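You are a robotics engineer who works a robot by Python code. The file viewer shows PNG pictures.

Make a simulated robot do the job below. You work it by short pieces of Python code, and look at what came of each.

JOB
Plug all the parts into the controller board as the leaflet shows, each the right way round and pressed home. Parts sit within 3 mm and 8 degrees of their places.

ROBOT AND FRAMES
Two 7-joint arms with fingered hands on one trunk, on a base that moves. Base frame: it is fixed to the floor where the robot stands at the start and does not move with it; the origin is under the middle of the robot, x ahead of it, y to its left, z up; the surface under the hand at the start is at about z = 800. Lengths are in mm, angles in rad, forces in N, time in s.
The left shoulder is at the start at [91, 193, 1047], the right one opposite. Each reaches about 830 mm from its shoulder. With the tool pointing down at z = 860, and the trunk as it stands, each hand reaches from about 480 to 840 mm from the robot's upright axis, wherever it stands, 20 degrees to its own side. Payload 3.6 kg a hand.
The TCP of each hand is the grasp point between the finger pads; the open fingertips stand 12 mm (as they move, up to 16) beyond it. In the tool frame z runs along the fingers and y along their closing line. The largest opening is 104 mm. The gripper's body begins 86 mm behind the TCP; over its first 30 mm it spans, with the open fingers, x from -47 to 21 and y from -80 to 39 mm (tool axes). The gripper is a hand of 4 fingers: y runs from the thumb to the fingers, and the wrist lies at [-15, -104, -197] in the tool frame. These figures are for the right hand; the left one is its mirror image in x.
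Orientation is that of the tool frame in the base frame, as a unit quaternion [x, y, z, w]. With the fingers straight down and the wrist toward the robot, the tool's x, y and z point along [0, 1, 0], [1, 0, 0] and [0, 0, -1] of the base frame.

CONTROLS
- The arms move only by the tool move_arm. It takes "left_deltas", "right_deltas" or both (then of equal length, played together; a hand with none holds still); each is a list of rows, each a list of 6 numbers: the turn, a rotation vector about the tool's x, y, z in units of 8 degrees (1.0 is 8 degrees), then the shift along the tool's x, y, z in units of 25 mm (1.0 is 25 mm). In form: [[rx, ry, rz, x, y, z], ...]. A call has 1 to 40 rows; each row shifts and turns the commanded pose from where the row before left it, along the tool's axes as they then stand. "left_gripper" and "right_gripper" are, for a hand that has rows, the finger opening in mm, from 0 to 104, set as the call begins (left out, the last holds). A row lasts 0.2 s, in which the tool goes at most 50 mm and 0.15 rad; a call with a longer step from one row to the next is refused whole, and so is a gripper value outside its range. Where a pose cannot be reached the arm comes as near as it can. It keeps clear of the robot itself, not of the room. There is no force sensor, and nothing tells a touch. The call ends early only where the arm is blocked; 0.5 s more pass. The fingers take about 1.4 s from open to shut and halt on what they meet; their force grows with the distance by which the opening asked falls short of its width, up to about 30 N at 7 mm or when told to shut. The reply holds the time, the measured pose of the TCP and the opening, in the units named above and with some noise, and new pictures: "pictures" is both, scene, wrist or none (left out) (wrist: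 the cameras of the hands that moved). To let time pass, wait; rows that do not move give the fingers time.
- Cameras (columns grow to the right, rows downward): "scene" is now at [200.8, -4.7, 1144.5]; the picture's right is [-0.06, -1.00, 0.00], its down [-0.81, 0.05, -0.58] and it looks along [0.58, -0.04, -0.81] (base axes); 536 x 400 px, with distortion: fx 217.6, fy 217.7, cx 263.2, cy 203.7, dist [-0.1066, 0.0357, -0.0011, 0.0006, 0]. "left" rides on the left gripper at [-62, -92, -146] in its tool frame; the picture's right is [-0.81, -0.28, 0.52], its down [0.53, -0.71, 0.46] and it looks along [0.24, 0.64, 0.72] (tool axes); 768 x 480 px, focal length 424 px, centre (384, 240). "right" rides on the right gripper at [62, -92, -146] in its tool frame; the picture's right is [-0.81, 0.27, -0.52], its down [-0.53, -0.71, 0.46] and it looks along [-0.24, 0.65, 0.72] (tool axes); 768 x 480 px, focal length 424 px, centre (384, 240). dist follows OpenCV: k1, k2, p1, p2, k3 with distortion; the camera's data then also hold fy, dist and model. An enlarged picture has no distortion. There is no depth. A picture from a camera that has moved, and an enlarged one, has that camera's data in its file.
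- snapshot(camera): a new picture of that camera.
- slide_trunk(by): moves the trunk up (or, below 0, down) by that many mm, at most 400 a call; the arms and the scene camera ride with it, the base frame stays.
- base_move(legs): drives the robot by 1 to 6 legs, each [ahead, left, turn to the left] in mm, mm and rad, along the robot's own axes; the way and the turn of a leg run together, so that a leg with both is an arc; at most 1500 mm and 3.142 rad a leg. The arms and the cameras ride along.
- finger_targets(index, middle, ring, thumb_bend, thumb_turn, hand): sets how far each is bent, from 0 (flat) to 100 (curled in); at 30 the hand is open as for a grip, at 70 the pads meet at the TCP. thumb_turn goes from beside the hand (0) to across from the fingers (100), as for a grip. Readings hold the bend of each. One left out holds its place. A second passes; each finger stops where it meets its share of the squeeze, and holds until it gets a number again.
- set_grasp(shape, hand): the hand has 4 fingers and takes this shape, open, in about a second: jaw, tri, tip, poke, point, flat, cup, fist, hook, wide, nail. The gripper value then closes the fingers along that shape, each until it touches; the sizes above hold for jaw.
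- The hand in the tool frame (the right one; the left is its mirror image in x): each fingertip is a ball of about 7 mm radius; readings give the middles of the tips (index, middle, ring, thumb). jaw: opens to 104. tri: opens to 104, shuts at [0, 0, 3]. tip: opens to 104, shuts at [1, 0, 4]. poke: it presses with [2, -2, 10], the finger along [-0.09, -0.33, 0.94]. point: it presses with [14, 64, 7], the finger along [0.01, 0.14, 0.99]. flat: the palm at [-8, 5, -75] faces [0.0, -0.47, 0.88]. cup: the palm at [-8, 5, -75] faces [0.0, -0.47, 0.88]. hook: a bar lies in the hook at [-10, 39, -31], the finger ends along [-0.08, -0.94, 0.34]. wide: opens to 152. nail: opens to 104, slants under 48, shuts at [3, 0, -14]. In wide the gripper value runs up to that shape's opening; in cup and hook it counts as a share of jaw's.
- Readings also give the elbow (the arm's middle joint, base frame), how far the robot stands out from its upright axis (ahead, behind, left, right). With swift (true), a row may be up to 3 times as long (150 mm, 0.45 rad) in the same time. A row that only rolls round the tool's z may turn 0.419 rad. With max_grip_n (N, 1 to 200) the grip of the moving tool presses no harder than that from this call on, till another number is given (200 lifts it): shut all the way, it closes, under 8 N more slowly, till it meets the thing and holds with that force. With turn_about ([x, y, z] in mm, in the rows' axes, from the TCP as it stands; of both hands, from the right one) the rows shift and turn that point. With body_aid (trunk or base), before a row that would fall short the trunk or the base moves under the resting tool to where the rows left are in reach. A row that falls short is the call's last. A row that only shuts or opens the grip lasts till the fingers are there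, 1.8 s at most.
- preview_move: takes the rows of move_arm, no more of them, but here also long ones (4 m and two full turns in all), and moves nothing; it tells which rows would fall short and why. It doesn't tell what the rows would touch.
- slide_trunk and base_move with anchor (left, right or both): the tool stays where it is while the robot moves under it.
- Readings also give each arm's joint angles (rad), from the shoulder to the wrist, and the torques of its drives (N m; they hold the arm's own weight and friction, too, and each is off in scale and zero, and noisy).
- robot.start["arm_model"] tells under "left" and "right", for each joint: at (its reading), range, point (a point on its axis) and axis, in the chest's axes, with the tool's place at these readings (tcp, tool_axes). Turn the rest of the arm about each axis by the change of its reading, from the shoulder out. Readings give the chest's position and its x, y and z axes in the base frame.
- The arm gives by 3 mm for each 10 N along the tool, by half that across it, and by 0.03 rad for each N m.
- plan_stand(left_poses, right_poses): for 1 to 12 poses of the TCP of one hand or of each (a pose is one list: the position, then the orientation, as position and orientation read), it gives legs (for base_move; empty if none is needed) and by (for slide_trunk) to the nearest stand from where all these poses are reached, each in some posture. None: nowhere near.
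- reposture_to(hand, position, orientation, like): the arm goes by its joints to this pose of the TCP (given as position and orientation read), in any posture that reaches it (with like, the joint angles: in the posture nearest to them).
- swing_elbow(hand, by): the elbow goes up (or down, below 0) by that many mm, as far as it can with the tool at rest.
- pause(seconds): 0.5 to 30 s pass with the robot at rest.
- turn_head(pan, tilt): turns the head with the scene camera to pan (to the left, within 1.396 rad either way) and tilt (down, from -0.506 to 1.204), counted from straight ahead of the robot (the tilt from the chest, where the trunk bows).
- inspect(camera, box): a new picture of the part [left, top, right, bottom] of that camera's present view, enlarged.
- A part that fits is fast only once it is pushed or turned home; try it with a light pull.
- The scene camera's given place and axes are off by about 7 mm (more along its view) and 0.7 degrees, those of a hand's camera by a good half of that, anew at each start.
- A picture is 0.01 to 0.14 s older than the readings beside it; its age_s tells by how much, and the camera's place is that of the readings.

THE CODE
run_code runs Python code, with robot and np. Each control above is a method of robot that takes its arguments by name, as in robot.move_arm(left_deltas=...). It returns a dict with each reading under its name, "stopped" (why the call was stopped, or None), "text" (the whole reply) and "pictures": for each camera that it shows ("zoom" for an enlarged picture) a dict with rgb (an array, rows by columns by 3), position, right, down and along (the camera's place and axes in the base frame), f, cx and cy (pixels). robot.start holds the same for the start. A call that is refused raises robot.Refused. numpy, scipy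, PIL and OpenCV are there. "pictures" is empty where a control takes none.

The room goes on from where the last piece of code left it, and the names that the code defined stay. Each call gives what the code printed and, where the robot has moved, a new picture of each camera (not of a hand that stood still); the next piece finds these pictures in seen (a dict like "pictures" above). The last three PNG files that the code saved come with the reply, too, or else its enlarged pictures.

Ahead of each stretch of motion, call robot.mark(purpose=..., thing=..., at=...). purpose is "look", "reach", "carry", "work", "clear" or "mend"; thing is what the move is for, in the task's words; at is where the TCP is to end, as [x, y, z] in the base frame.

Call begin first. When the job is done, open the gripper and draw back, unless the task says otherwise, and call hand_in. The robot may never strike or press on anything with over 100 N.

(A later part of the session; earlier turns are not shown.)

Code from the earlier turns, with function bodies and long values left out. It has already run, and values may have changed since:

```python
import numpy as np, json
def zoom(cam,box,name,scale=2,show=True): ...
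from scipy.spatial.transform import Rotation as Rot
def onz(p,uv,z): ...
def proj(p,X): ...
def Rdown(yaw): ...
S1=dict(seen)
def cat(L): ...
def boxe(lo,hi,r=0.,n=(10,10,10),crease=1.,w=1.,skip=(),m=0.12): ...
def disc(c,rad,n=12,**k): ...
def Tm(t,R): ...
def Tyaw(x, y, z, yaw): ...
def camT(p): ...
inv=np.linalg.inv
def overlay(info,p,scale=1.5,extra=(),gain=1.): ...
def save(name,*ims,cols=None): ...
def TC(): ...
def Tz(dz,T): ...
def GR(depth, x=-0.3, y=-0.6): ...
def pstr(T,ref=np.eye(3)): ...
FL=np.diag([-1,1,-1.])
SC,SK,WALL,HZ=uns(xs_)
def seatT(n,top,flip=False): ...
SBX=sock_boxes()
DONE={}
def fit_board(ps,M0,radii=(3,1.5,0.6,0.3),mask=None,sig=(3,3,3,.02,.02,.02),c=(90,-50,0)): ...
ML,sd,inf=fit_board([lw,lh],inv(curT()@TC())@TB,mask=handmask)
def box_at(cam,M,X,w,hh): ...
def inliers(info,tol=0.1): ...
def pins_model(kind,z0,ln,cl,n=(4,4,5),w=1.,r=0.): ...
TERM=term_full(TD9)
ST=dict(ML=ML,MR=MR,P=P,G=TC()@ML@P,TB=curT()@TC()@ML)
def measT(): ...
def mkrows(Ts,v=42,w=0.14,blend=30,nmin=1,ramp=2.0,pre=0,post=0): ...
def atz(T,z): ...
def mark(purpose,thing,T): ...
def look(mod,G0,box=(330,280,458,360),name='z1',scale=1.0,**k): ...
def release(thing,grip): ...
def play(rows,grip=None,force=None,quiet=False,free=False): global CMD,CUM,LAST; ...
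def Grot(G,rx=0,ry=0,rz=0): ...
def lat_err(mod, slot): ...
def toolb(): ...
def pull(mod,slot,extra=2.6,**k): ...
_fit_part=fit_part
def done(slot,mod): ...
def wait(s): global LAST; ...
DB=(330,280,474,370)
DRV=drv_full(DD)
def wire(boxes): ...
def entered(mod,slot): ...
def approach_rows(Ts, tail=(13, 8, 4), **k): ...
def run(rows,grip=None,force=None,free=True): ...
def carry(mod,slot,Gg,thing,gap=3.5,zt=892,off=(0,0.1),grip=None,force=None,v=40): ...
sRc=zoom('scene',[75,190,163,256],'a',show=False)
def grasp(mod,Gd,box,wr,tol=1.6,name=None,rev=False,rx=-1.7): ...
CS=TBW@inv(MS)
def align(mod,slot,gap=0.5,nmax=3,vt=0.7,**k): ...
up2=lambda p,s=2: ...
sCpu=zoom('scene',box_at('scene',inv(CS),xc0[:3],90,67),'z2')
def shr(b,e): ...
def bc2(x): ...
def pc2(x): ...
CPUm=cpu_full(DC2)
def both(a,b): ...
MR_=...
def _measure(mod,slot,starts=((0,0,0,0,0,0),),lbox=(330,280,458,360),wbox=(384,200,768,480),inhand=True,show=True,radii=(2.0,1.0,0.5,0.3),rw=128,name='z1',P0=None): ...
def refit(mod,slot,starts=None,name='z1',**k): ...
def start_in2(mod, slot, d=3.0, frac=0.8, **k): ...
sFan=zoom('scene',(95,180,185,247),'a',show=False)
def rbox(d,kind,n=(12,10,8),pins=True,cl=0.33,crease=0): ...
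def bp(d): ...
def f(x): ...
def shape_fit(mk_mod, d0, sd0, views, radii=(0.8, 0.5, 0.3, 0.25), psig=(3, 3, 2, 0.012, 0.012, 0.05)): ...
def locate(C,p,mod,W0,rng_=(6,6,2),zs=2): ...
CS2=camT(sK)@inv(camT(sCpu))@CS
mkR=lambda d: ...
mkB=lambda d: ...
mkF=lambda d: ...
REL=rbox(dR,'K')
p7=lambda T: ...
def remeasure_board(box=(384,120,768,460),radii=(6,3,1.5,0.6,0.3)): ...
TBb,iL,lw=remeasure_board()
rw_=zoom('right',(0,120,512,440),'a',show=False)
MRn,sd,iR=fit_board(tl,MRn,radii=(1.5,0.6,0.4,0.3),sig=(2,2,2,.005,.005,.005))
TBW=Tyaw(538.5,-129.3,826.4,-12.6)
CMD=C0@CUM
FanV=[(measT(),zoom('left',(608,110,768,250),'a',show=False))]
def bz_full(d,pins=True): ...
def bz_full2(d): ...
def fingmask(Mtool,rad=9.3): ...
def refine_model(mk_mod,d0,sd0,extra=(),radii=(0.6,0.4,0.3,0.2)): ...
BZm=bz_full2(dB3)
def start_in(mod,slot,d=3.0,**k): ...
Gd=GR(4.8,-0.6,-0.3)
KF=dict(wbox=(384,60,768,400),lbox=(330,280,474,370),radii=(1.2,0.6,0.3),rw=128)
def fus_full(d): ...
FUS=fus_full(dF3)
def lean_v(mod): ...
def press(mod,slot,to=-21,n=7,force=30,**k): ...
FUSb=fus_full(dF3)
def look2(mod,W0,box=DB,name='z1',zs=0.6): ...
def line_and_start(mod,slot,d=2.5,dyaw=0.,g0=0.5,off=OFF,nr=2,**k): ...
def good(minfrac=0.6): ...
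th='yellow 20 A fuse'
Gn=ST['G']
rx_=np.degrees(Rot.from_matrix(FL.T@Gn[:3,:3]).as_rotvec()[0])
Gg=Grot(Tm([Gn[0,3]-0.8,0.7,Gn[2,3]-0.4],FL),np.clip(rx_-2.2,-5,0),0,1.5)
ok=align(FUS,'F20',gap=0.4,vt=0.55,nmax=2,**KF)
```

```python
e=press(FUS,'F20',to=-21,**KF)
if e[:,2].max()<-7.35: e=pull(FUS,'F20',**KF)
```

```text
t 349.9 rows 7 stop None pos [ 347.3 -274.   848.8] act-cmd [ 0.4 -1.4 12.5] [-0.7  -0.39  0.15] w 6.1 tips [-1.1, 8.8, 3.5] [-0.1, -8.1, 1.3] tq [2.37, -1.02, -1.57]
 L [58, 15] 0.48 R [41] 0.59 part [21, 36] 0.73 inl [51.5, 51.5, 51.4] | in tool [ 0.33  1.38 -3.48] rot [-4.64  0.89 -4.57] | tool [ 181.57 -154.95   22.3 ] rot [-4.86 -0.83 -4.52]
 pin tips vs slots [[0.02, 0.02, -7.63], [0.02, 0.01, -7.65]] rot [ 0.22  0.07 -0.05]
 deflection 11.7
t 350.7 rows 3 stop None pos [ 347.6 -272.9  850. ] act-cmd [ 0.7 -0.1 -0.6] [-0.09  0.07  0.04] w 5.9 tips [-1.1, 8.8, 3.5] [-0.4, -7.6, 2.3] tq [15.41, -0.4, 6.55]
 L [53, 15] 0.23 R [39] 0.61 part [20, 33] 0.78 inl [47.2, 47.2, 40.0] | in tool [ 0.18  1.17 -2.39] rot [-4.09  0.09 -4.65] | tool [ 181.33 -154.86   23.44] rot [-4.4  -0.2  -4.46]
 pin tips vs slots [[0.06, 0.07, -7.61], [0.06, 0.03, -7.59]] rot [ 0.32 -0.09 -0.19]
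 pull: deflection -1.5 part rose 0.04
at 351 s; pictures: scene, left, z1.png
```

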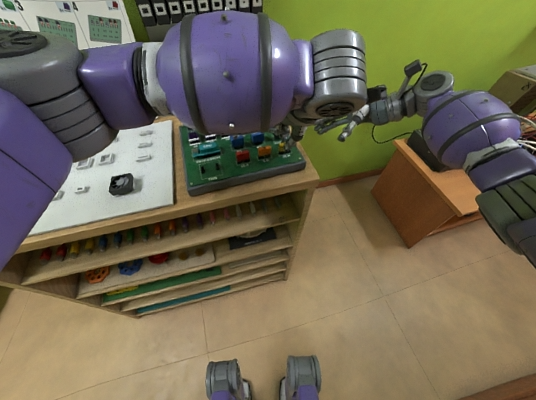

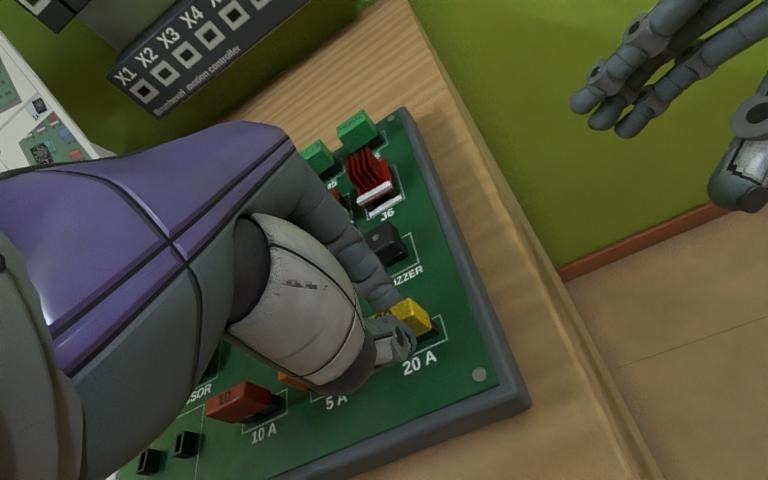

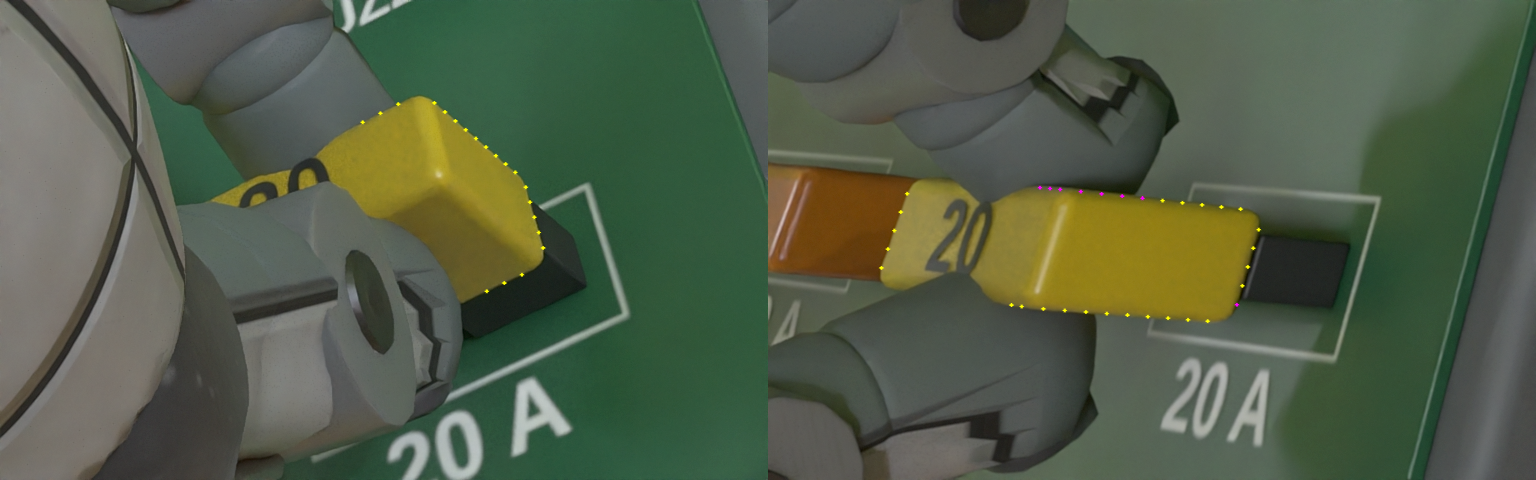

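```python
done('F20',FUS)
def fan_full(d,pins=True):
    W,L,H,Rh,rh,hz=d[:6]; body=([-W/2,-L/2,-H],[W/2,L/2,0]); pm,pb=pins_model('FAN',-H,8.0,0.3,n=(2,3,4),w=0.8)
    ms=[boxe(*body,0.3,n=(18,18,6),crease=0,m=0.04),disc([0,0,0],Rh,n=36,w=0.6),disc([0,0,hz],rh,n=20,w=0.6)]
    sol=([-W/2,-L/2,-H],[W/2,L/2,min(hz,0)-0.3])
    return dict(m=cat(ms+(pm if pins else [])),boxes=pb+[shr(sol,0.1)],H=H,W=L,pin=8.0,solid=[body])
T_,p_=FanV[1]; Cf=T_@TC()
for uv in ((555,222),(657,162),(750,241),(622,308)):
    q=dict(S1['left']); q.update(position=Cf[:3,3],right=Cf[:3,0],down=Cf[:3,1],along=Cf[:3,2]); print(onz(q,uv,831.).round(1))
mkFan=lambda d:fan_full(d,False); dN=np.array([39.5,39.5,13.5,18.0,7.5,0.])
VN=[(Cf,p_),(CS2,sFan),(CS,sRc),(FanV[0][0]@TC(),FanV[0][1])]
V=[locate(C,p,mkFan(dN),Tyaw(445,60,831,-14.9),rng_=(7,7,3)) for C,p in VN]
dN,Ms,inf=shape_fit(mkFan,dN,np.array([.15,.15,2,1,1,1.]),V,radii=(1.5,1.0,0.5,0.3))
for (C,p),M in zip(VN,Ms): print(pstr(C@M))
save('z1',*[overlay(inf,q,1.2,gain=1.9) for C,q in VN],cols=2)
```

```text
[468.2  73.4 831. ]
[458.   36.5 831. ]
[421.1  46.2 831. ]
[430.9  83.4 831. ]
[444.82  59.94 830.75] -15.0 89.0 [107]
[444.37  56.77 832.88] -15.0 83.0 [133]
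[444.37  56.23 830.57] -15.0 77.9 [134]
[443.59  63.31 833.69] -14.9 29.9 [38]
dims [39.47 39.44 13.68 17.54  7.75 -1.26] [0.09 0.09 0.07 0.04 0.03 0.07] [139, 138, 139, 37] 0.34
[444.81  59.94 830.81] rot [   0.08    0.02 -104.97]
[444.44  56.83 832.86] rot [  -0.02   -0.35 -105.1 ]
[444.51  56.32 830.43] rot [  -0.02   -0.32 -105.17]
[445.06  61.52 830.68] rot [  -0.31    0.16 -105.1 ]
at 351 s; pictures: z1.png
```

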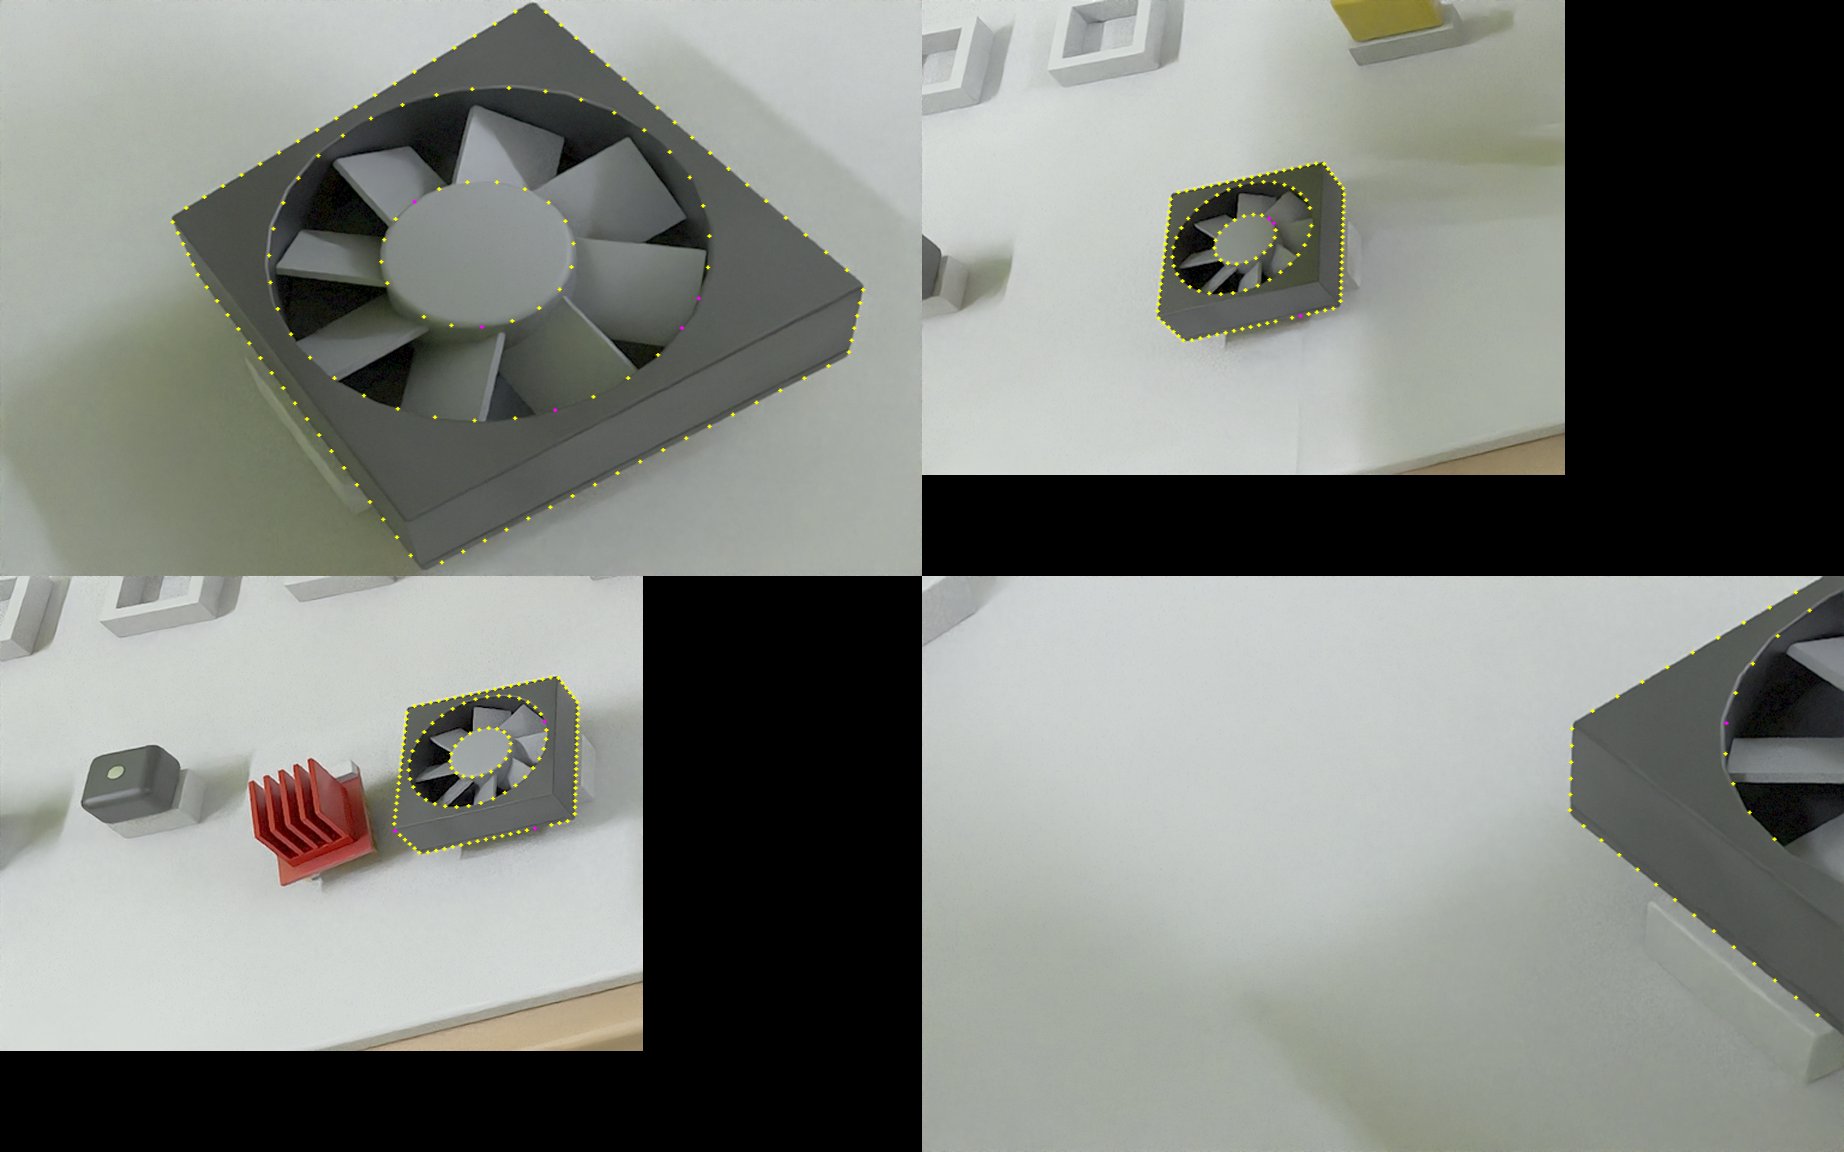

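```python
FANm=fan_full(dN); FANb=fan_full(dN,False); WFan=Tyaw(444.6,59.9,831.0,-15.0)
release(th,22); th='fan'; Gd=GR(5.5,-0.6,-0.3)
tgt=WFan@inv(Gd); mark('reach',th,tgt)
T1=atz(CMD,888); T1[:3,3]+=TBW[:3,:3]@[0,-12,0]
run(approach_rows([(T1,20),(atz(tgt,882),18),tgt],tail=(9,9,6),v=40),53)
FB=(330,240,522,360)
G=look2(FANb,WFan,box=FB)
```

```text
t 355.9 rows 16 stop None pos [445.4  59.7 828.5] act-cmd [ 0.4 -0.7 -0.8] [-0.1   0.11  0.22] w 52.0 tips [-0.6, 34.1, 3.5] [0.0, -35.4, 2.5] tq [8.19, -0.02, 6.06]
 part in tool [-1.42 -0.97 -2.77] rot [ 0.24  0.16 -0.26] n [84] 0.39 inl 59.5 world [444.12  58.62 831.24] rot [   0.15   -0.12 -105.04]
at 356 s; pictures: scene, left, z1.png
```

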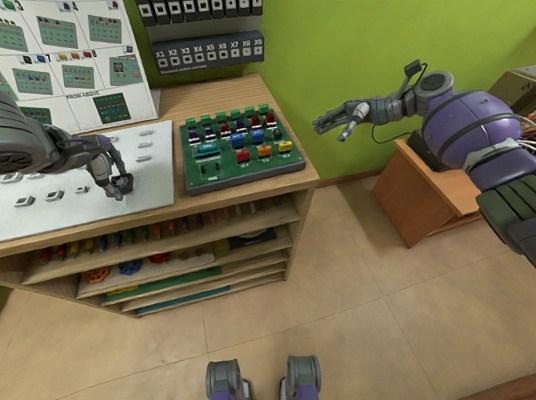

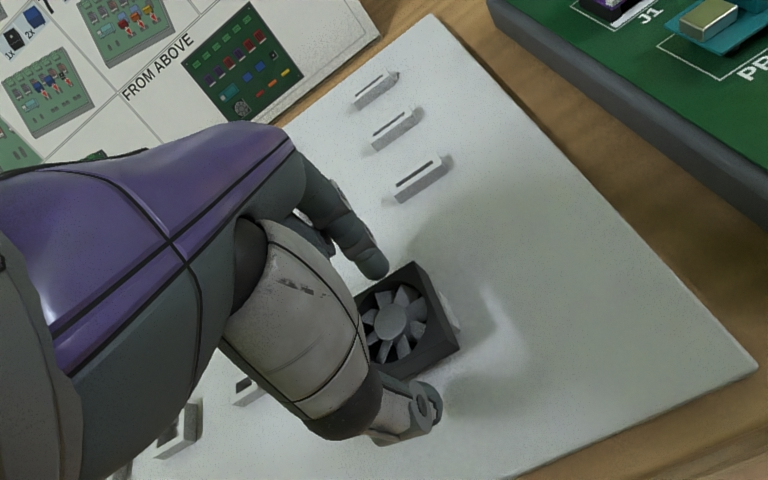

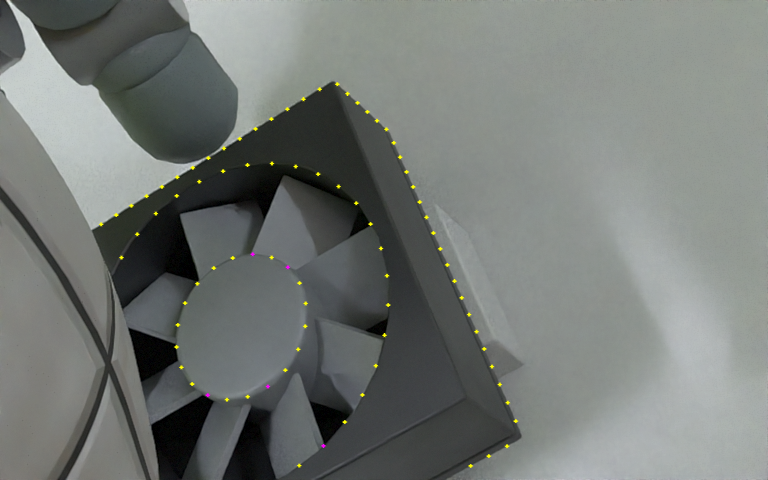

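```python
Gg=grasp(FANb,Gd,FB,(35,40.5),tol=1.6,name='z2'); Gn=ST['G']
rv_=np.degrees(Rot.from_matrix(FL.T@Gn[:3,:3]).as_rotvec())
Gg=Grot(Tm([Gn[0,3]-0.3,Gn[1,3]+0.6,Gn[2,3]],FL),np.clip(rv_[0]-0.9,-3,1),0,0.5*rv_[2]); print(pstr(Gg,FL))
carry(FANm,'FAN',Gg,th,gap=3.2,grip=0,force=26,zt=882,off=(0,-0.5),v=36)
KN=dict(wbox=(384,80,768,400),lbox=FB,radii=(1.2,0.6,0.3),rw=144)
e=_measure(FANb,'FAN','grid',**KN)
```

```text
t 357.4 rows 1 stop None pos [445.3  59.7 828.7] act-cmd [ 0.2 -0.6 -0.3] [-0.07  0.06  0.17] w 36.5 tips [-0.5, 23.3, 3.7] [0.0, -27.3, 3.3] tq [8.56, 0.73, 6.13]
 part in tool [-1.   -1.8  -2.58] rot [ 1.35  0.13 -0.49] n [81] 0.37 inl 56.5 world [443.32  59.14 831.29] rot [   0.93   -1.19 -105.29]
[-1.3  -1.2  -2.58] rot [ 0.45  0.   -0.24]
t 360.0 rows 11 stop None pos [ 386.  -115.8  856.2] act-cmd [ 1.1 -1.5 -0.5] [ 0.07 -0.02 -0.1 ] w 31.4 tips [-1.3, 23.4, 3.5] [0.0, -25.6, 3.4] tq [13.39, 0.42, 6.32]
 L [203, 15] 0.37 R [89] 0.57 part [73, 56] 0.56 inl [81.6, 80.9, 59.2] | in tool [-1.38 -0.87 -2.19] rot [ 0.41  0.29 -0.96] | tool [  20.49 -151.3    29.98] rot [ 0.36 -0.05 -0.14]
 pin tips vs slots [[1.56, 1.87, 2.5], [1.55, 1.44, 2.37]] rot [ 0.06  0.25 -0.82]
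at 360 s; pictures: scene, left, z2.png, z1.png
```

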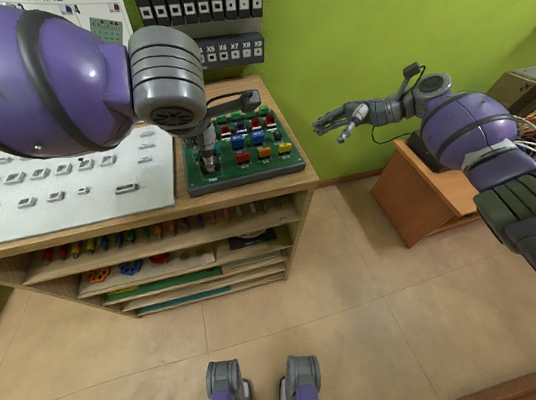

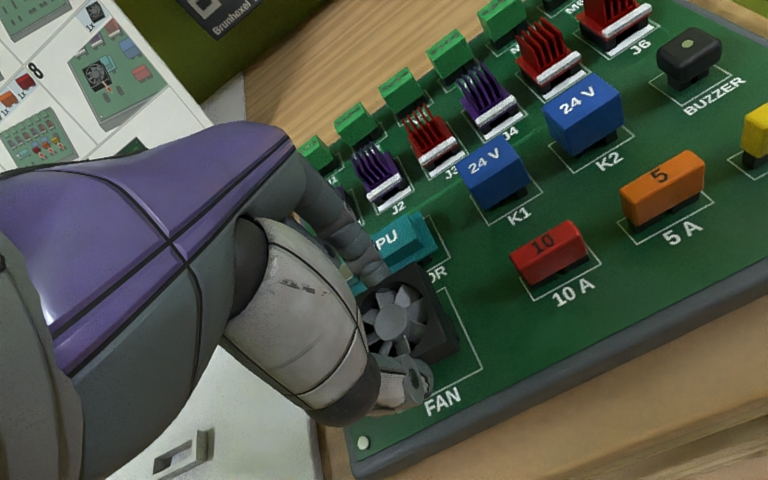

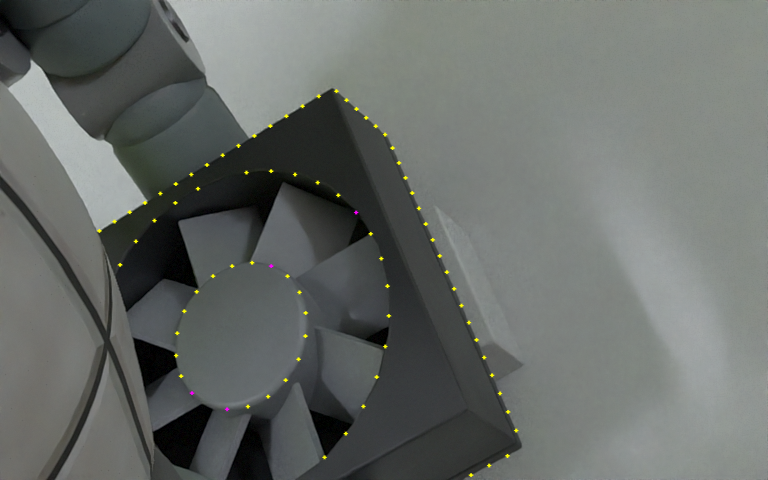

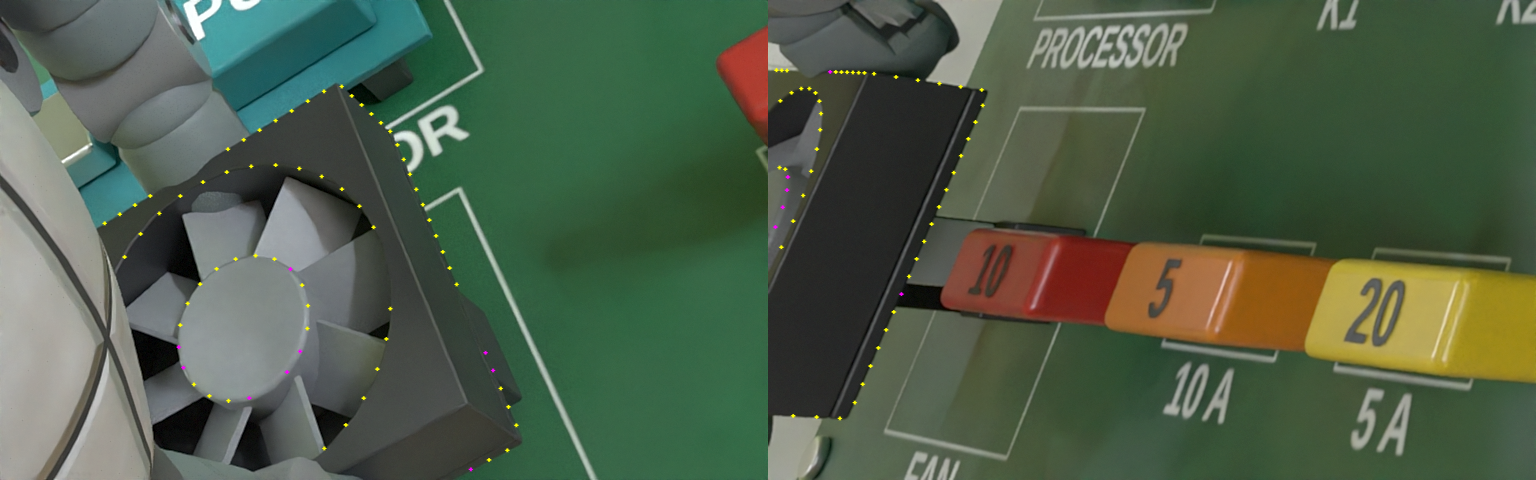

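```python
Mp=ST['MR']@ST['P']
im=overlay(ST['inf'],ST['rz'],2.5,gain=1.9,extra=[(Mp,wire(FANm['boxes'][1:2]),(0,255,255)),(ST['MR'],wire(SBX[2*16:2*16+2]),(255,128,0))])
save('z1',im[100:1100,:1100])
```

```text
at 360 s; pictures: z1.png
```

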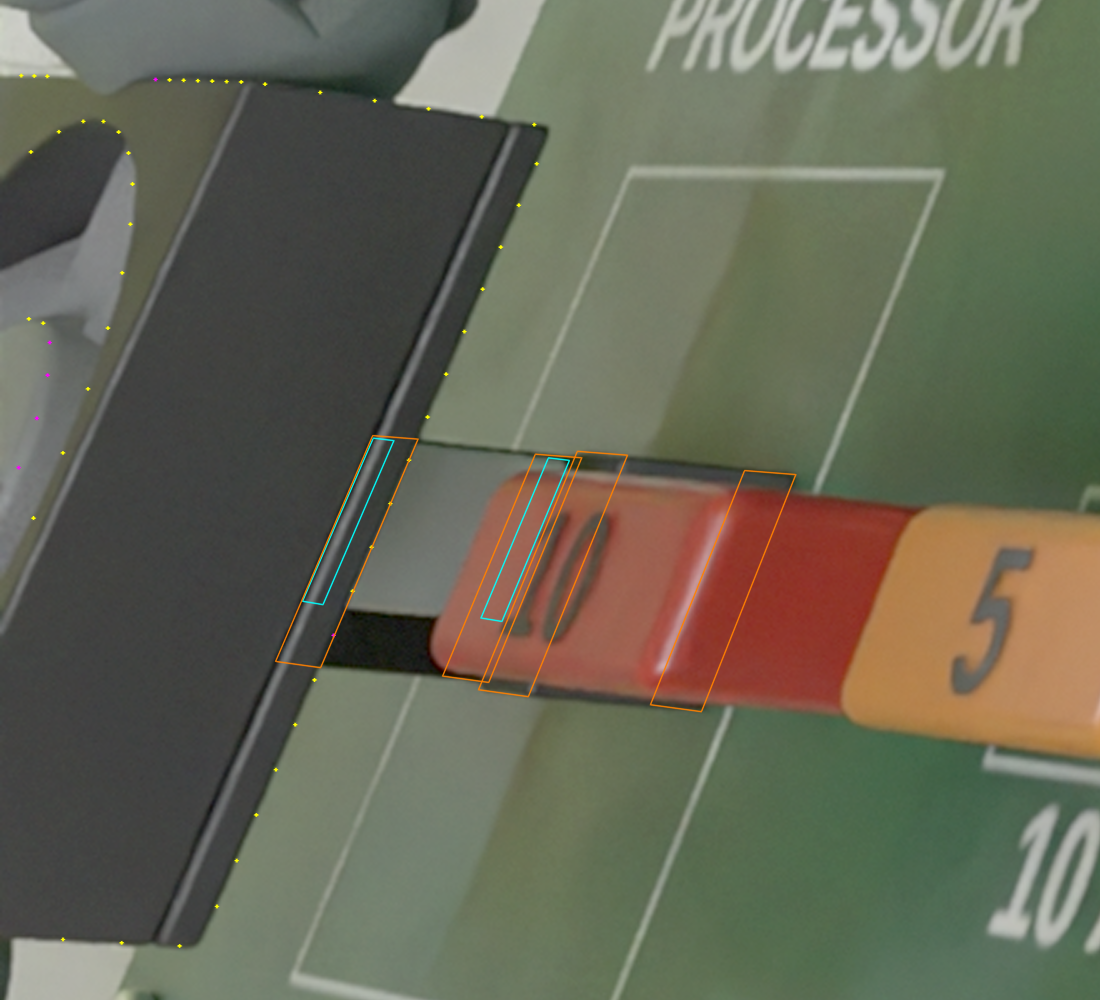

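```python
ok=align(FANb,'FAN',gap=0.5,vt=0.55,nmax=2,**KN); print(ok,lat_err(FANb,'FAN'))
if ok and lat_err(FANb,'FAN')<0.75:
    mark('work',th+' into FAN',Tz(-9,CMD)); e=start_in(FANb,'FAN',**KN); print(entered(FANb,'FAN'))
```

```text
t 360.7 rows 2 stop None pos [ 385.  -112.4  855.9] act-cmd [0.8 0.7 0.7] [-0.3   0.07  0.  ] w 31.4 tips [-1.3, 23.4, 3.5] [0.0, -25.6, 3.4] tq [13.15, 0.1, 6.67]
 L [214, 31] 0.63 R [80] 0.5 part [77, 56] 0.56 inl [84.1, 83.4, 64.8] | in tool [-1.39 -0.9  -2.2 ] rot [ 0.44  0.23 -0.98] | tool [  17.41 -152.57   28.57] rot [ 0.46 -0.61 -0.98]
 pin tips vs slots [[-1.28, 0.36, 0.94], [-1.28, 0.36, 1.15]] rot [-0.01 -0.39  0.  ]
t 361.3 rows 2 stop None pos [ 384.2 -114.1  855. ] act-cmd [ 0.5 -0.   0.3] [-0.21  0.01 -0.15] w 31.4 tips [-1.3, 23.4, 3.5] [0.0, -25.6, 3.4] tq [14.02, -0.52, 6.42]
 L [206, 27] 0.54 R [70] 0.45 part [77, 57] 0.67 inl [80.8, 79.8, 79.8] | in tool [-1.41 -0.9  -2.21] rot [ 0.42  0.36 -0.9 ] | tool [  19.19 -153.26   28.62] rot [ 0.34 -0.14 -0.94]
 pin tips vs slots [[0.3, -0.31, 1.15], [0.3, -0.29, 1.04]] rot [0.08 0.22 0.04]
True 0.36119934459716774
t 362.1 rows 3 stop None pos [ 383.8 -114.1  852.4] act-cmd [ 0.1 -0.3  1.8] [-0.28 -0.07  0.06] w 31.4 tips [-1.3, 23.4, 3.5] [0.0, -25.6, 3.4] tq [11.56, -0.19, 4.93]
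 L [210, 23] 0.5 R [64] 0.31 part [76, 70] 0.63 inl [86.6, 86.0, 85.9] | in tool [-1.35 -0.85 -2.47] rot [ 0.44  0.65 -0.92] | tool [  19.08 -153.08   26.  ] rot [ 0.26 -0.15 -0.98]
 pin tips vs slots [[0.03, -0.06, -1.13], [0.03, -0.02, -1.4]] rot [0.17 0.5  0.06]
 part [76, 70] 0.63 inl [86.9, 86.6, 86.2, 86.2] | in tool [-1.35 -0.85 -2.46] rot [ 0.44  0.64 -0.92]
 pin tips vs slots [[0.03, -0.06, -1.14], [0.03, -0.02, -1.4]] rot [0.18 0.5  0.06]
True
at 362 s; pictures: scene, left, z1.png
```

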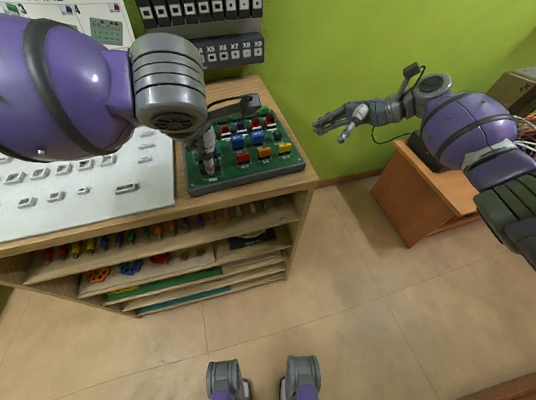

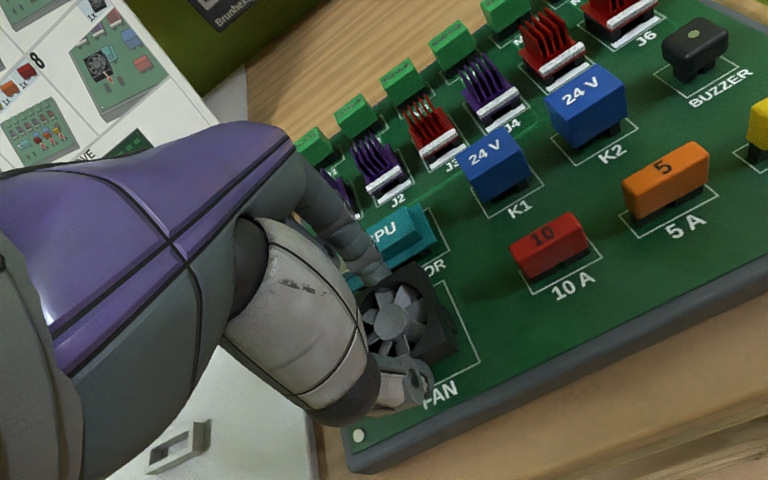

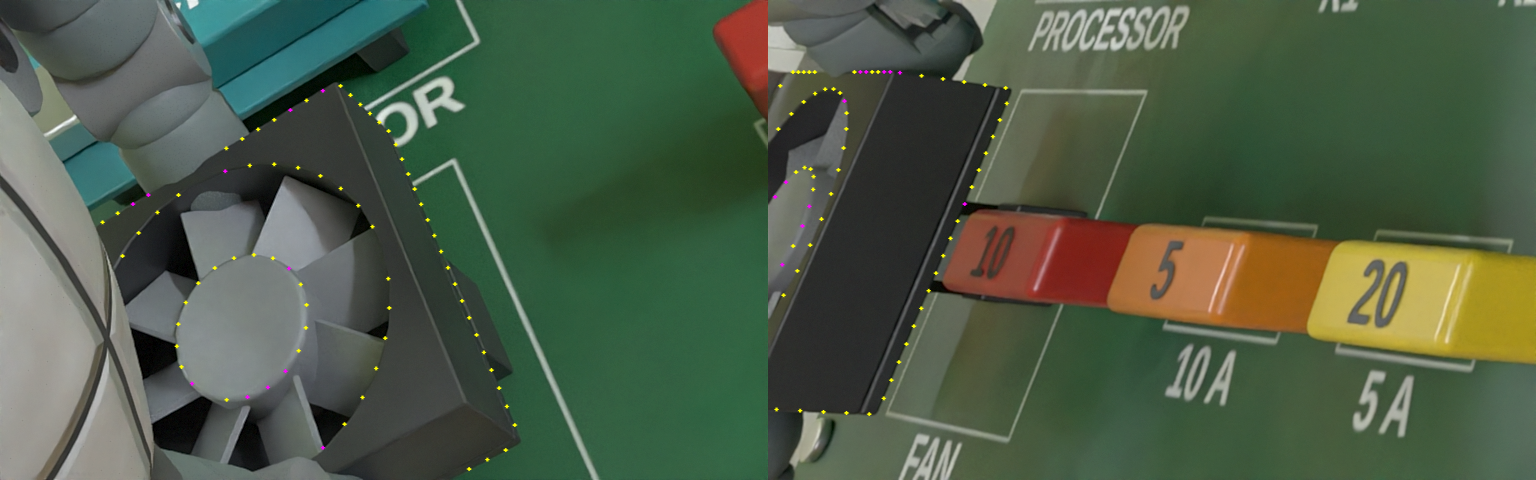

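```python
def good(minfrac=0.6): return ST['inf']['scores'][0]>0.8*minfrac*sum(ST['inf']['n']) and ST['inf']['rms']<1.05
e=press(FANb,'FAN',to=-21,**KN)
if e[:,2].max()<-7.5: e=pull(FANb,'FAN',**KN)
```

```text
t 363.8 rows 7 stop None pos [ 384.3 -115.6  844.6] act-cmd [ 0.5 -2.  12. ] [-0.69 -0.47 -0.05] w 31.4 tips [0.0, 22.4, 3.1] [1.1, -25.2, 2.5] tq [2.57, -1.47, -1.4]
 L [185, 17] 0.51 R [51] 0.28 part [70, 102] 0.66 inl [93.5, 93.2, 93.1] | in tool [-0.45 -0.58 -4.26] rot [-0.11  0.66 -0.08] | tool [  19.96 -153.17   17.75] rot [-0.21 -0.49 -1.04]
 pin tips vs slots [[0.1, -0.18, -7.68], [0.1, 0.32, -7.77]] rot [0.1  0.17 0.95]
 deflection 11.2
t 364.7 rows 3 stop None pos [ 384.5 -113.8  846.2] act-cmd [ 0.6 -0.  -0.2] [-0.11 -0.06  0.01] w 30.8 tips [0.5, 23.6, 4.8] [0.3, -25.3, 2.9] tq [15.31, 0.43, 7.35]
 L [189, 23] 0.53 R [53] 0.29 part [73, 97] 0.68 inl [92.8, 92.3, 62.3] | in tool [-1.04 -0.59 -2.43] rot [ 0.3   0.2  -0.19] | tool [  19.31 -153.15   19.62] rot [ 0.36 -0.03 -1.06]
 pin tips vs slots [[0.08, -0.16, -7.65], [0.08, 0.29, -7.74]] rot [-0.06  0.17  0.87]
 pull: deflection -0.7 part rose 0.03
at 365 s; pictures: scene, left, z1.png
```

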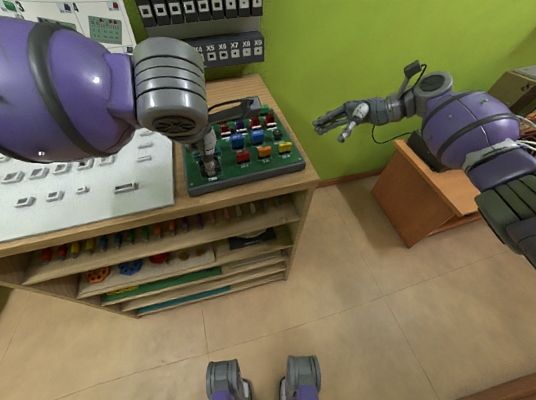

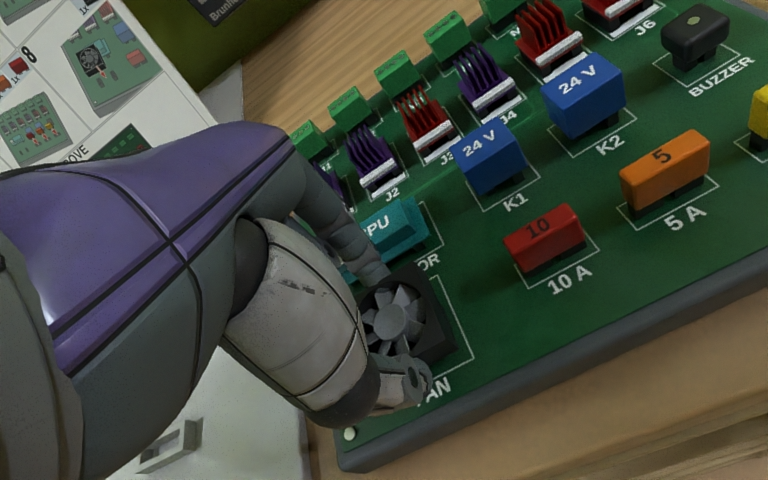

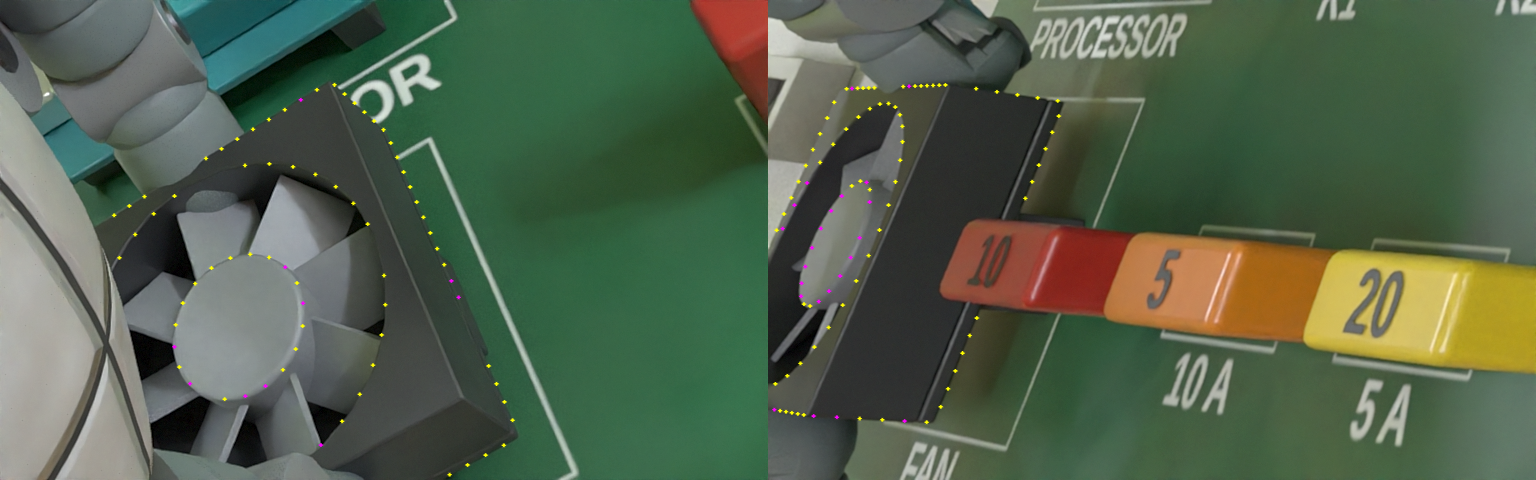

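```python
done('FAN',FANm)
q=zoom('right',box_at('right',ST['MR'],[20,-120,18],128,80),'a',show=False)
im=overlay(dict(items=[],ms=[]),q,1.8,gain=1.6,extra=[(ST['MR'],[[[20,v,z] for z in (0,40)] for v in (-112.1,-117.0)]+[[[20,v,z] for v in (-100,-140)] for z in (9.7,18.8)],(255,255,0))])
save('z1',im)
```

```text
at 365 s; pictures: z1.png
```

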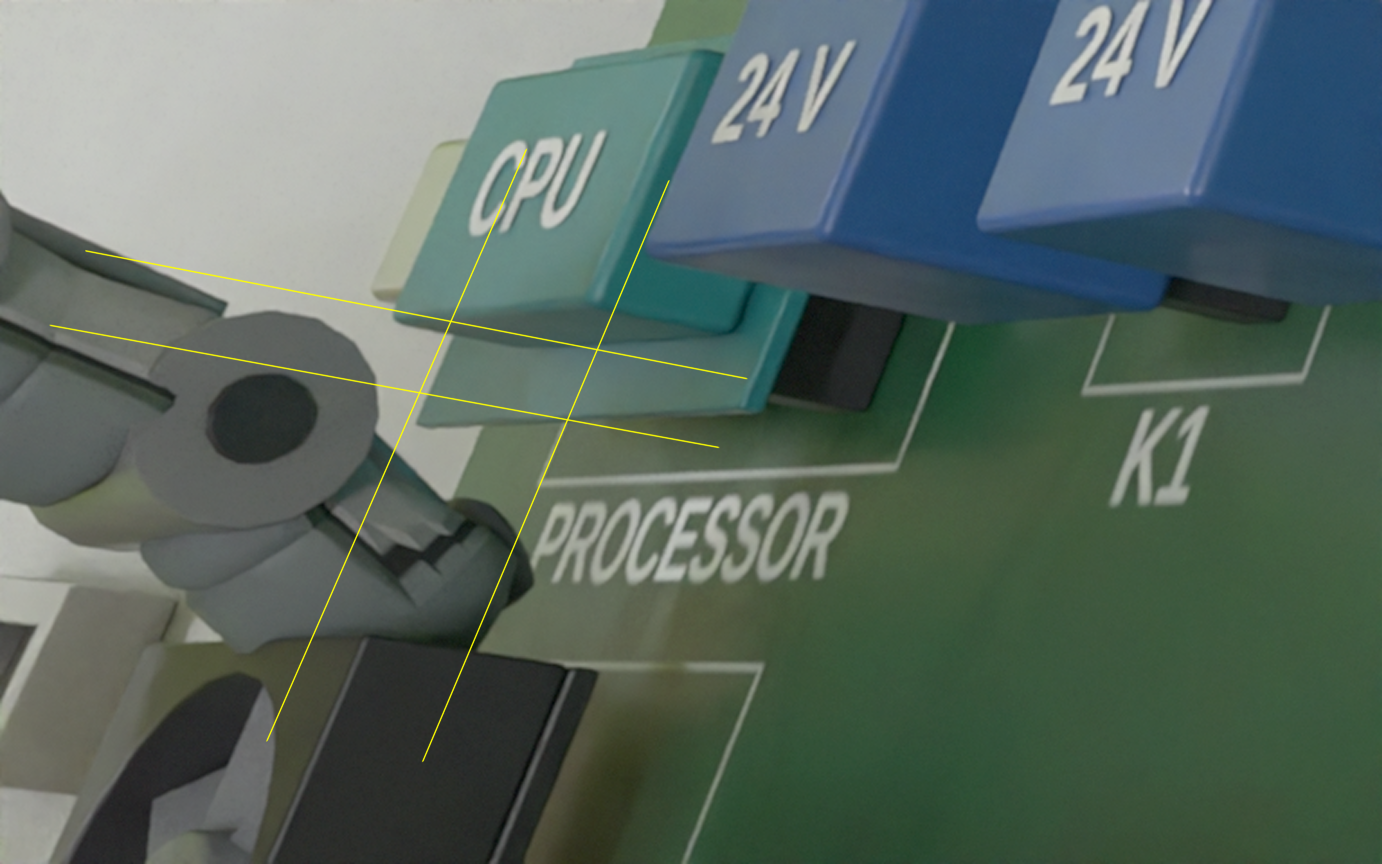

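```python
mark('clear',th,CMD); Rb=toolb()[:3,:3]
play([np.r_[0,0,0,Rb.T@np.array([0,-1.0,-0.5])/25].tolist()],grip=45.5)
Tend=Tm((TBW@[-55,-175,135,1])[:3],Rdown(-14)); mark('clear',th,Tend)
rows=mkrows([(Tz(45,CMD),18),Tend],v=32,ramp=2.5); run(rows)
```

```text
t 365.4 rows 1 stop None pos [ 383.5 -114.   846.3] act-cmd [ 0.6 -0.5  0.4] [-0.34 -0.2  -0.  ] w 38.2 tips [0.5, 27.3, 4.3] [0.2, -27.9, 3.3] tq [13.34, -0.89, 6.39]
t 367.4 rows 8 stop None pos [380.1 -38.5 963.2] act-cmd [ 0.4 -1.   1.8] [-0.21 -0.05  0.25] w 46.2 tips [-0.6, 29.5, 3.8] [-0.5, -31.2, 3.6] tq [11.41, -1.76, 5.53]
at 367 s; pictures: scene, left
```

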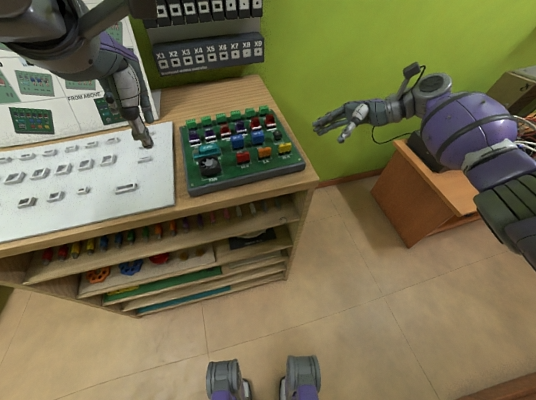

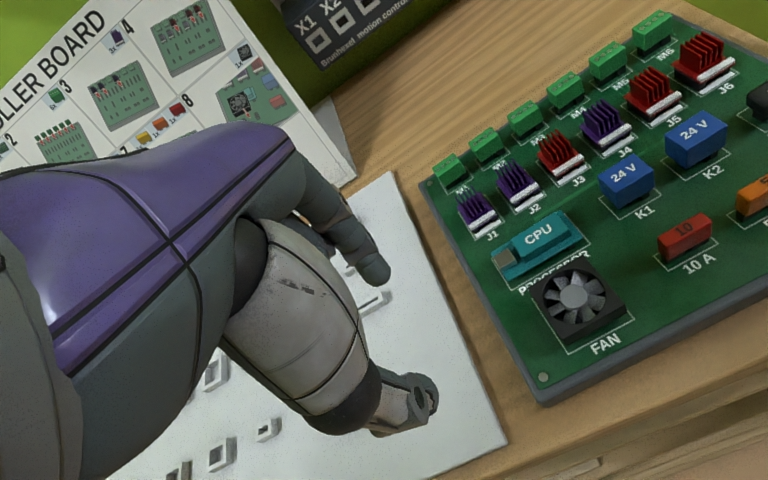

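```python
MODS={**{f'M{i}':TERM for i in range(1,7)},**{f'J{i}':DRV for i in range(1,7)},'CPU':CPUm,'K1':REL,'K2':REL,'BZ':BZm,'F10':FUS,'F5':FUS,'F20':FUS,'FAN':FANb}
lw=zoom('left',(420,10,768,420),'a',show=False)
ML,sd,iL=fit_board([lw],inv(measT()@TC())@ST['TB'],mask=None,radii=(5,3,1.5,0.6,0.3),sig=(6,6,5,.02,.02,.03)); print('board',pstr(measT()@TC()@ML),iL['n'],round(iL['rms'],2))
sw_=zoom('scene',(170,100,310,204),'a',show=False); Cs_=camT(sw_)@inv(camT(sCpu))@CS
MS_,sd,iS_=fit_board([sw_],inv(Cs_)@TBW,radii=(7,4,2,1,0.6),sig=(8,8,8,.01,.01,.01)); print('scene',iS_['n'],round(iS_['rms'],2),round(inliers(iS_)))
rw_=[zoom('right',box_at('right',ST['MR'],X,160,100),'a',show=False) for X in ([130,-103,4],[130,-154,4],[183,-30,0])]
MR_,sd,iR=fit_board(rw_,ST['MR'],radii=(1.5,0.6,0.4,0.3),sig=(1,1,1,.002,.002,.002)); print('right',iR['n'],round(iR['rms'],2))
for n_,mod in MODS.items():
    P0=seatT(n_,HZ+mod['H']+0.2); c=(P0@[0,0,-mod['H']/2,1])[:3]
    V=[(zoom('scene',box_at('scene',MS_,c,90,67),'a',show=False),MS_,None),(zoom('right',box_at('right',MR_,c,128,80),'a',show=False),MR_,None)]
    u,v=proj(dict(S1['left'],position=np.zeros(3),right=np.eye(3)[0],down=np.eye(3)[1],along=np.eye(3)[2]),(ML@np.r_[c,1])[:3])[0]
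    if u<755: V.append((zoom('left',box_at('left',ML,c,128,80),'a',show=False),ML,None))
    keep=DONE.pop(n_); P,sd,inf=_fit_part(V,mod,P0,[(0,0,z,0,0,0) for z in (0,1,2)],radii=(1.2,0.6,0.35)); DONE[n_]=keep
    print(n_,'off',(P[:3,3]-seatT(n_,HZ+mod['H'])[:3,3]).round(2),'rot',np.degrees(Rot.from_matrix(P[:3,:3]).as_rotvec()).round(1),inf['n'],round(inf['rms'],2))
save('z1',up2(lw,1.7)); save('z2',up2(sw_,2.2)); q=zoom('right',(0,130,400,450),'z3',scale=1.6)
```

```text
Traceback (most recent call last):
  File "code185", line 3, in <module>
    ML,sd,iL=fit_board([lw],inv(measT()@TC())@ST['TB'],mask=None,radii=(5,3,1.5,0.6,0.3),sig=(6,6,5,.02,.02,.03)); print('board',pstr(measT()@TC()@ML),iL['n'],round(iL['rms'],2))
             ~~~~~~~~~^^^^^^^^^^^^^^^^^^^^^^^^^^^^^^^^^^^^^^^^^^^^^^^^^^^^^^^^^^^^^^^^^^^^^^^^^^^^^^^^^^^^^^^^^^^
  File "code35", line 14, in fit_board
    for m,rad in ((OUT,radii[:-1]),(board_model(DONE),radii[-1:])):
                                    ~~~~~~~~~~~^^^^^^
  File "code35", line 3, in board_model
    return cat([OUT,sock_model(SC,SK,WALL,HZ,[n for n in SLOTS if n not in skip])])
                    ~~~~~~~~~~^^^^^^^^^^^^^^^^^^^^^^^^^^^^^^^^^^^^^^^^^^^^^^^^^^^
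  File "code33", line 11, in sock_model
    m=cat([_r]*len(C)); m['X'][:,:2]=m['X'][:,:2]*np.repeat(S,_k,0)+np.repeat(C,_k,0); m['X'][:,2]=hz; return m
IndexError: list index out of range
at 367 s; pictures: 1057_zoom.png
```

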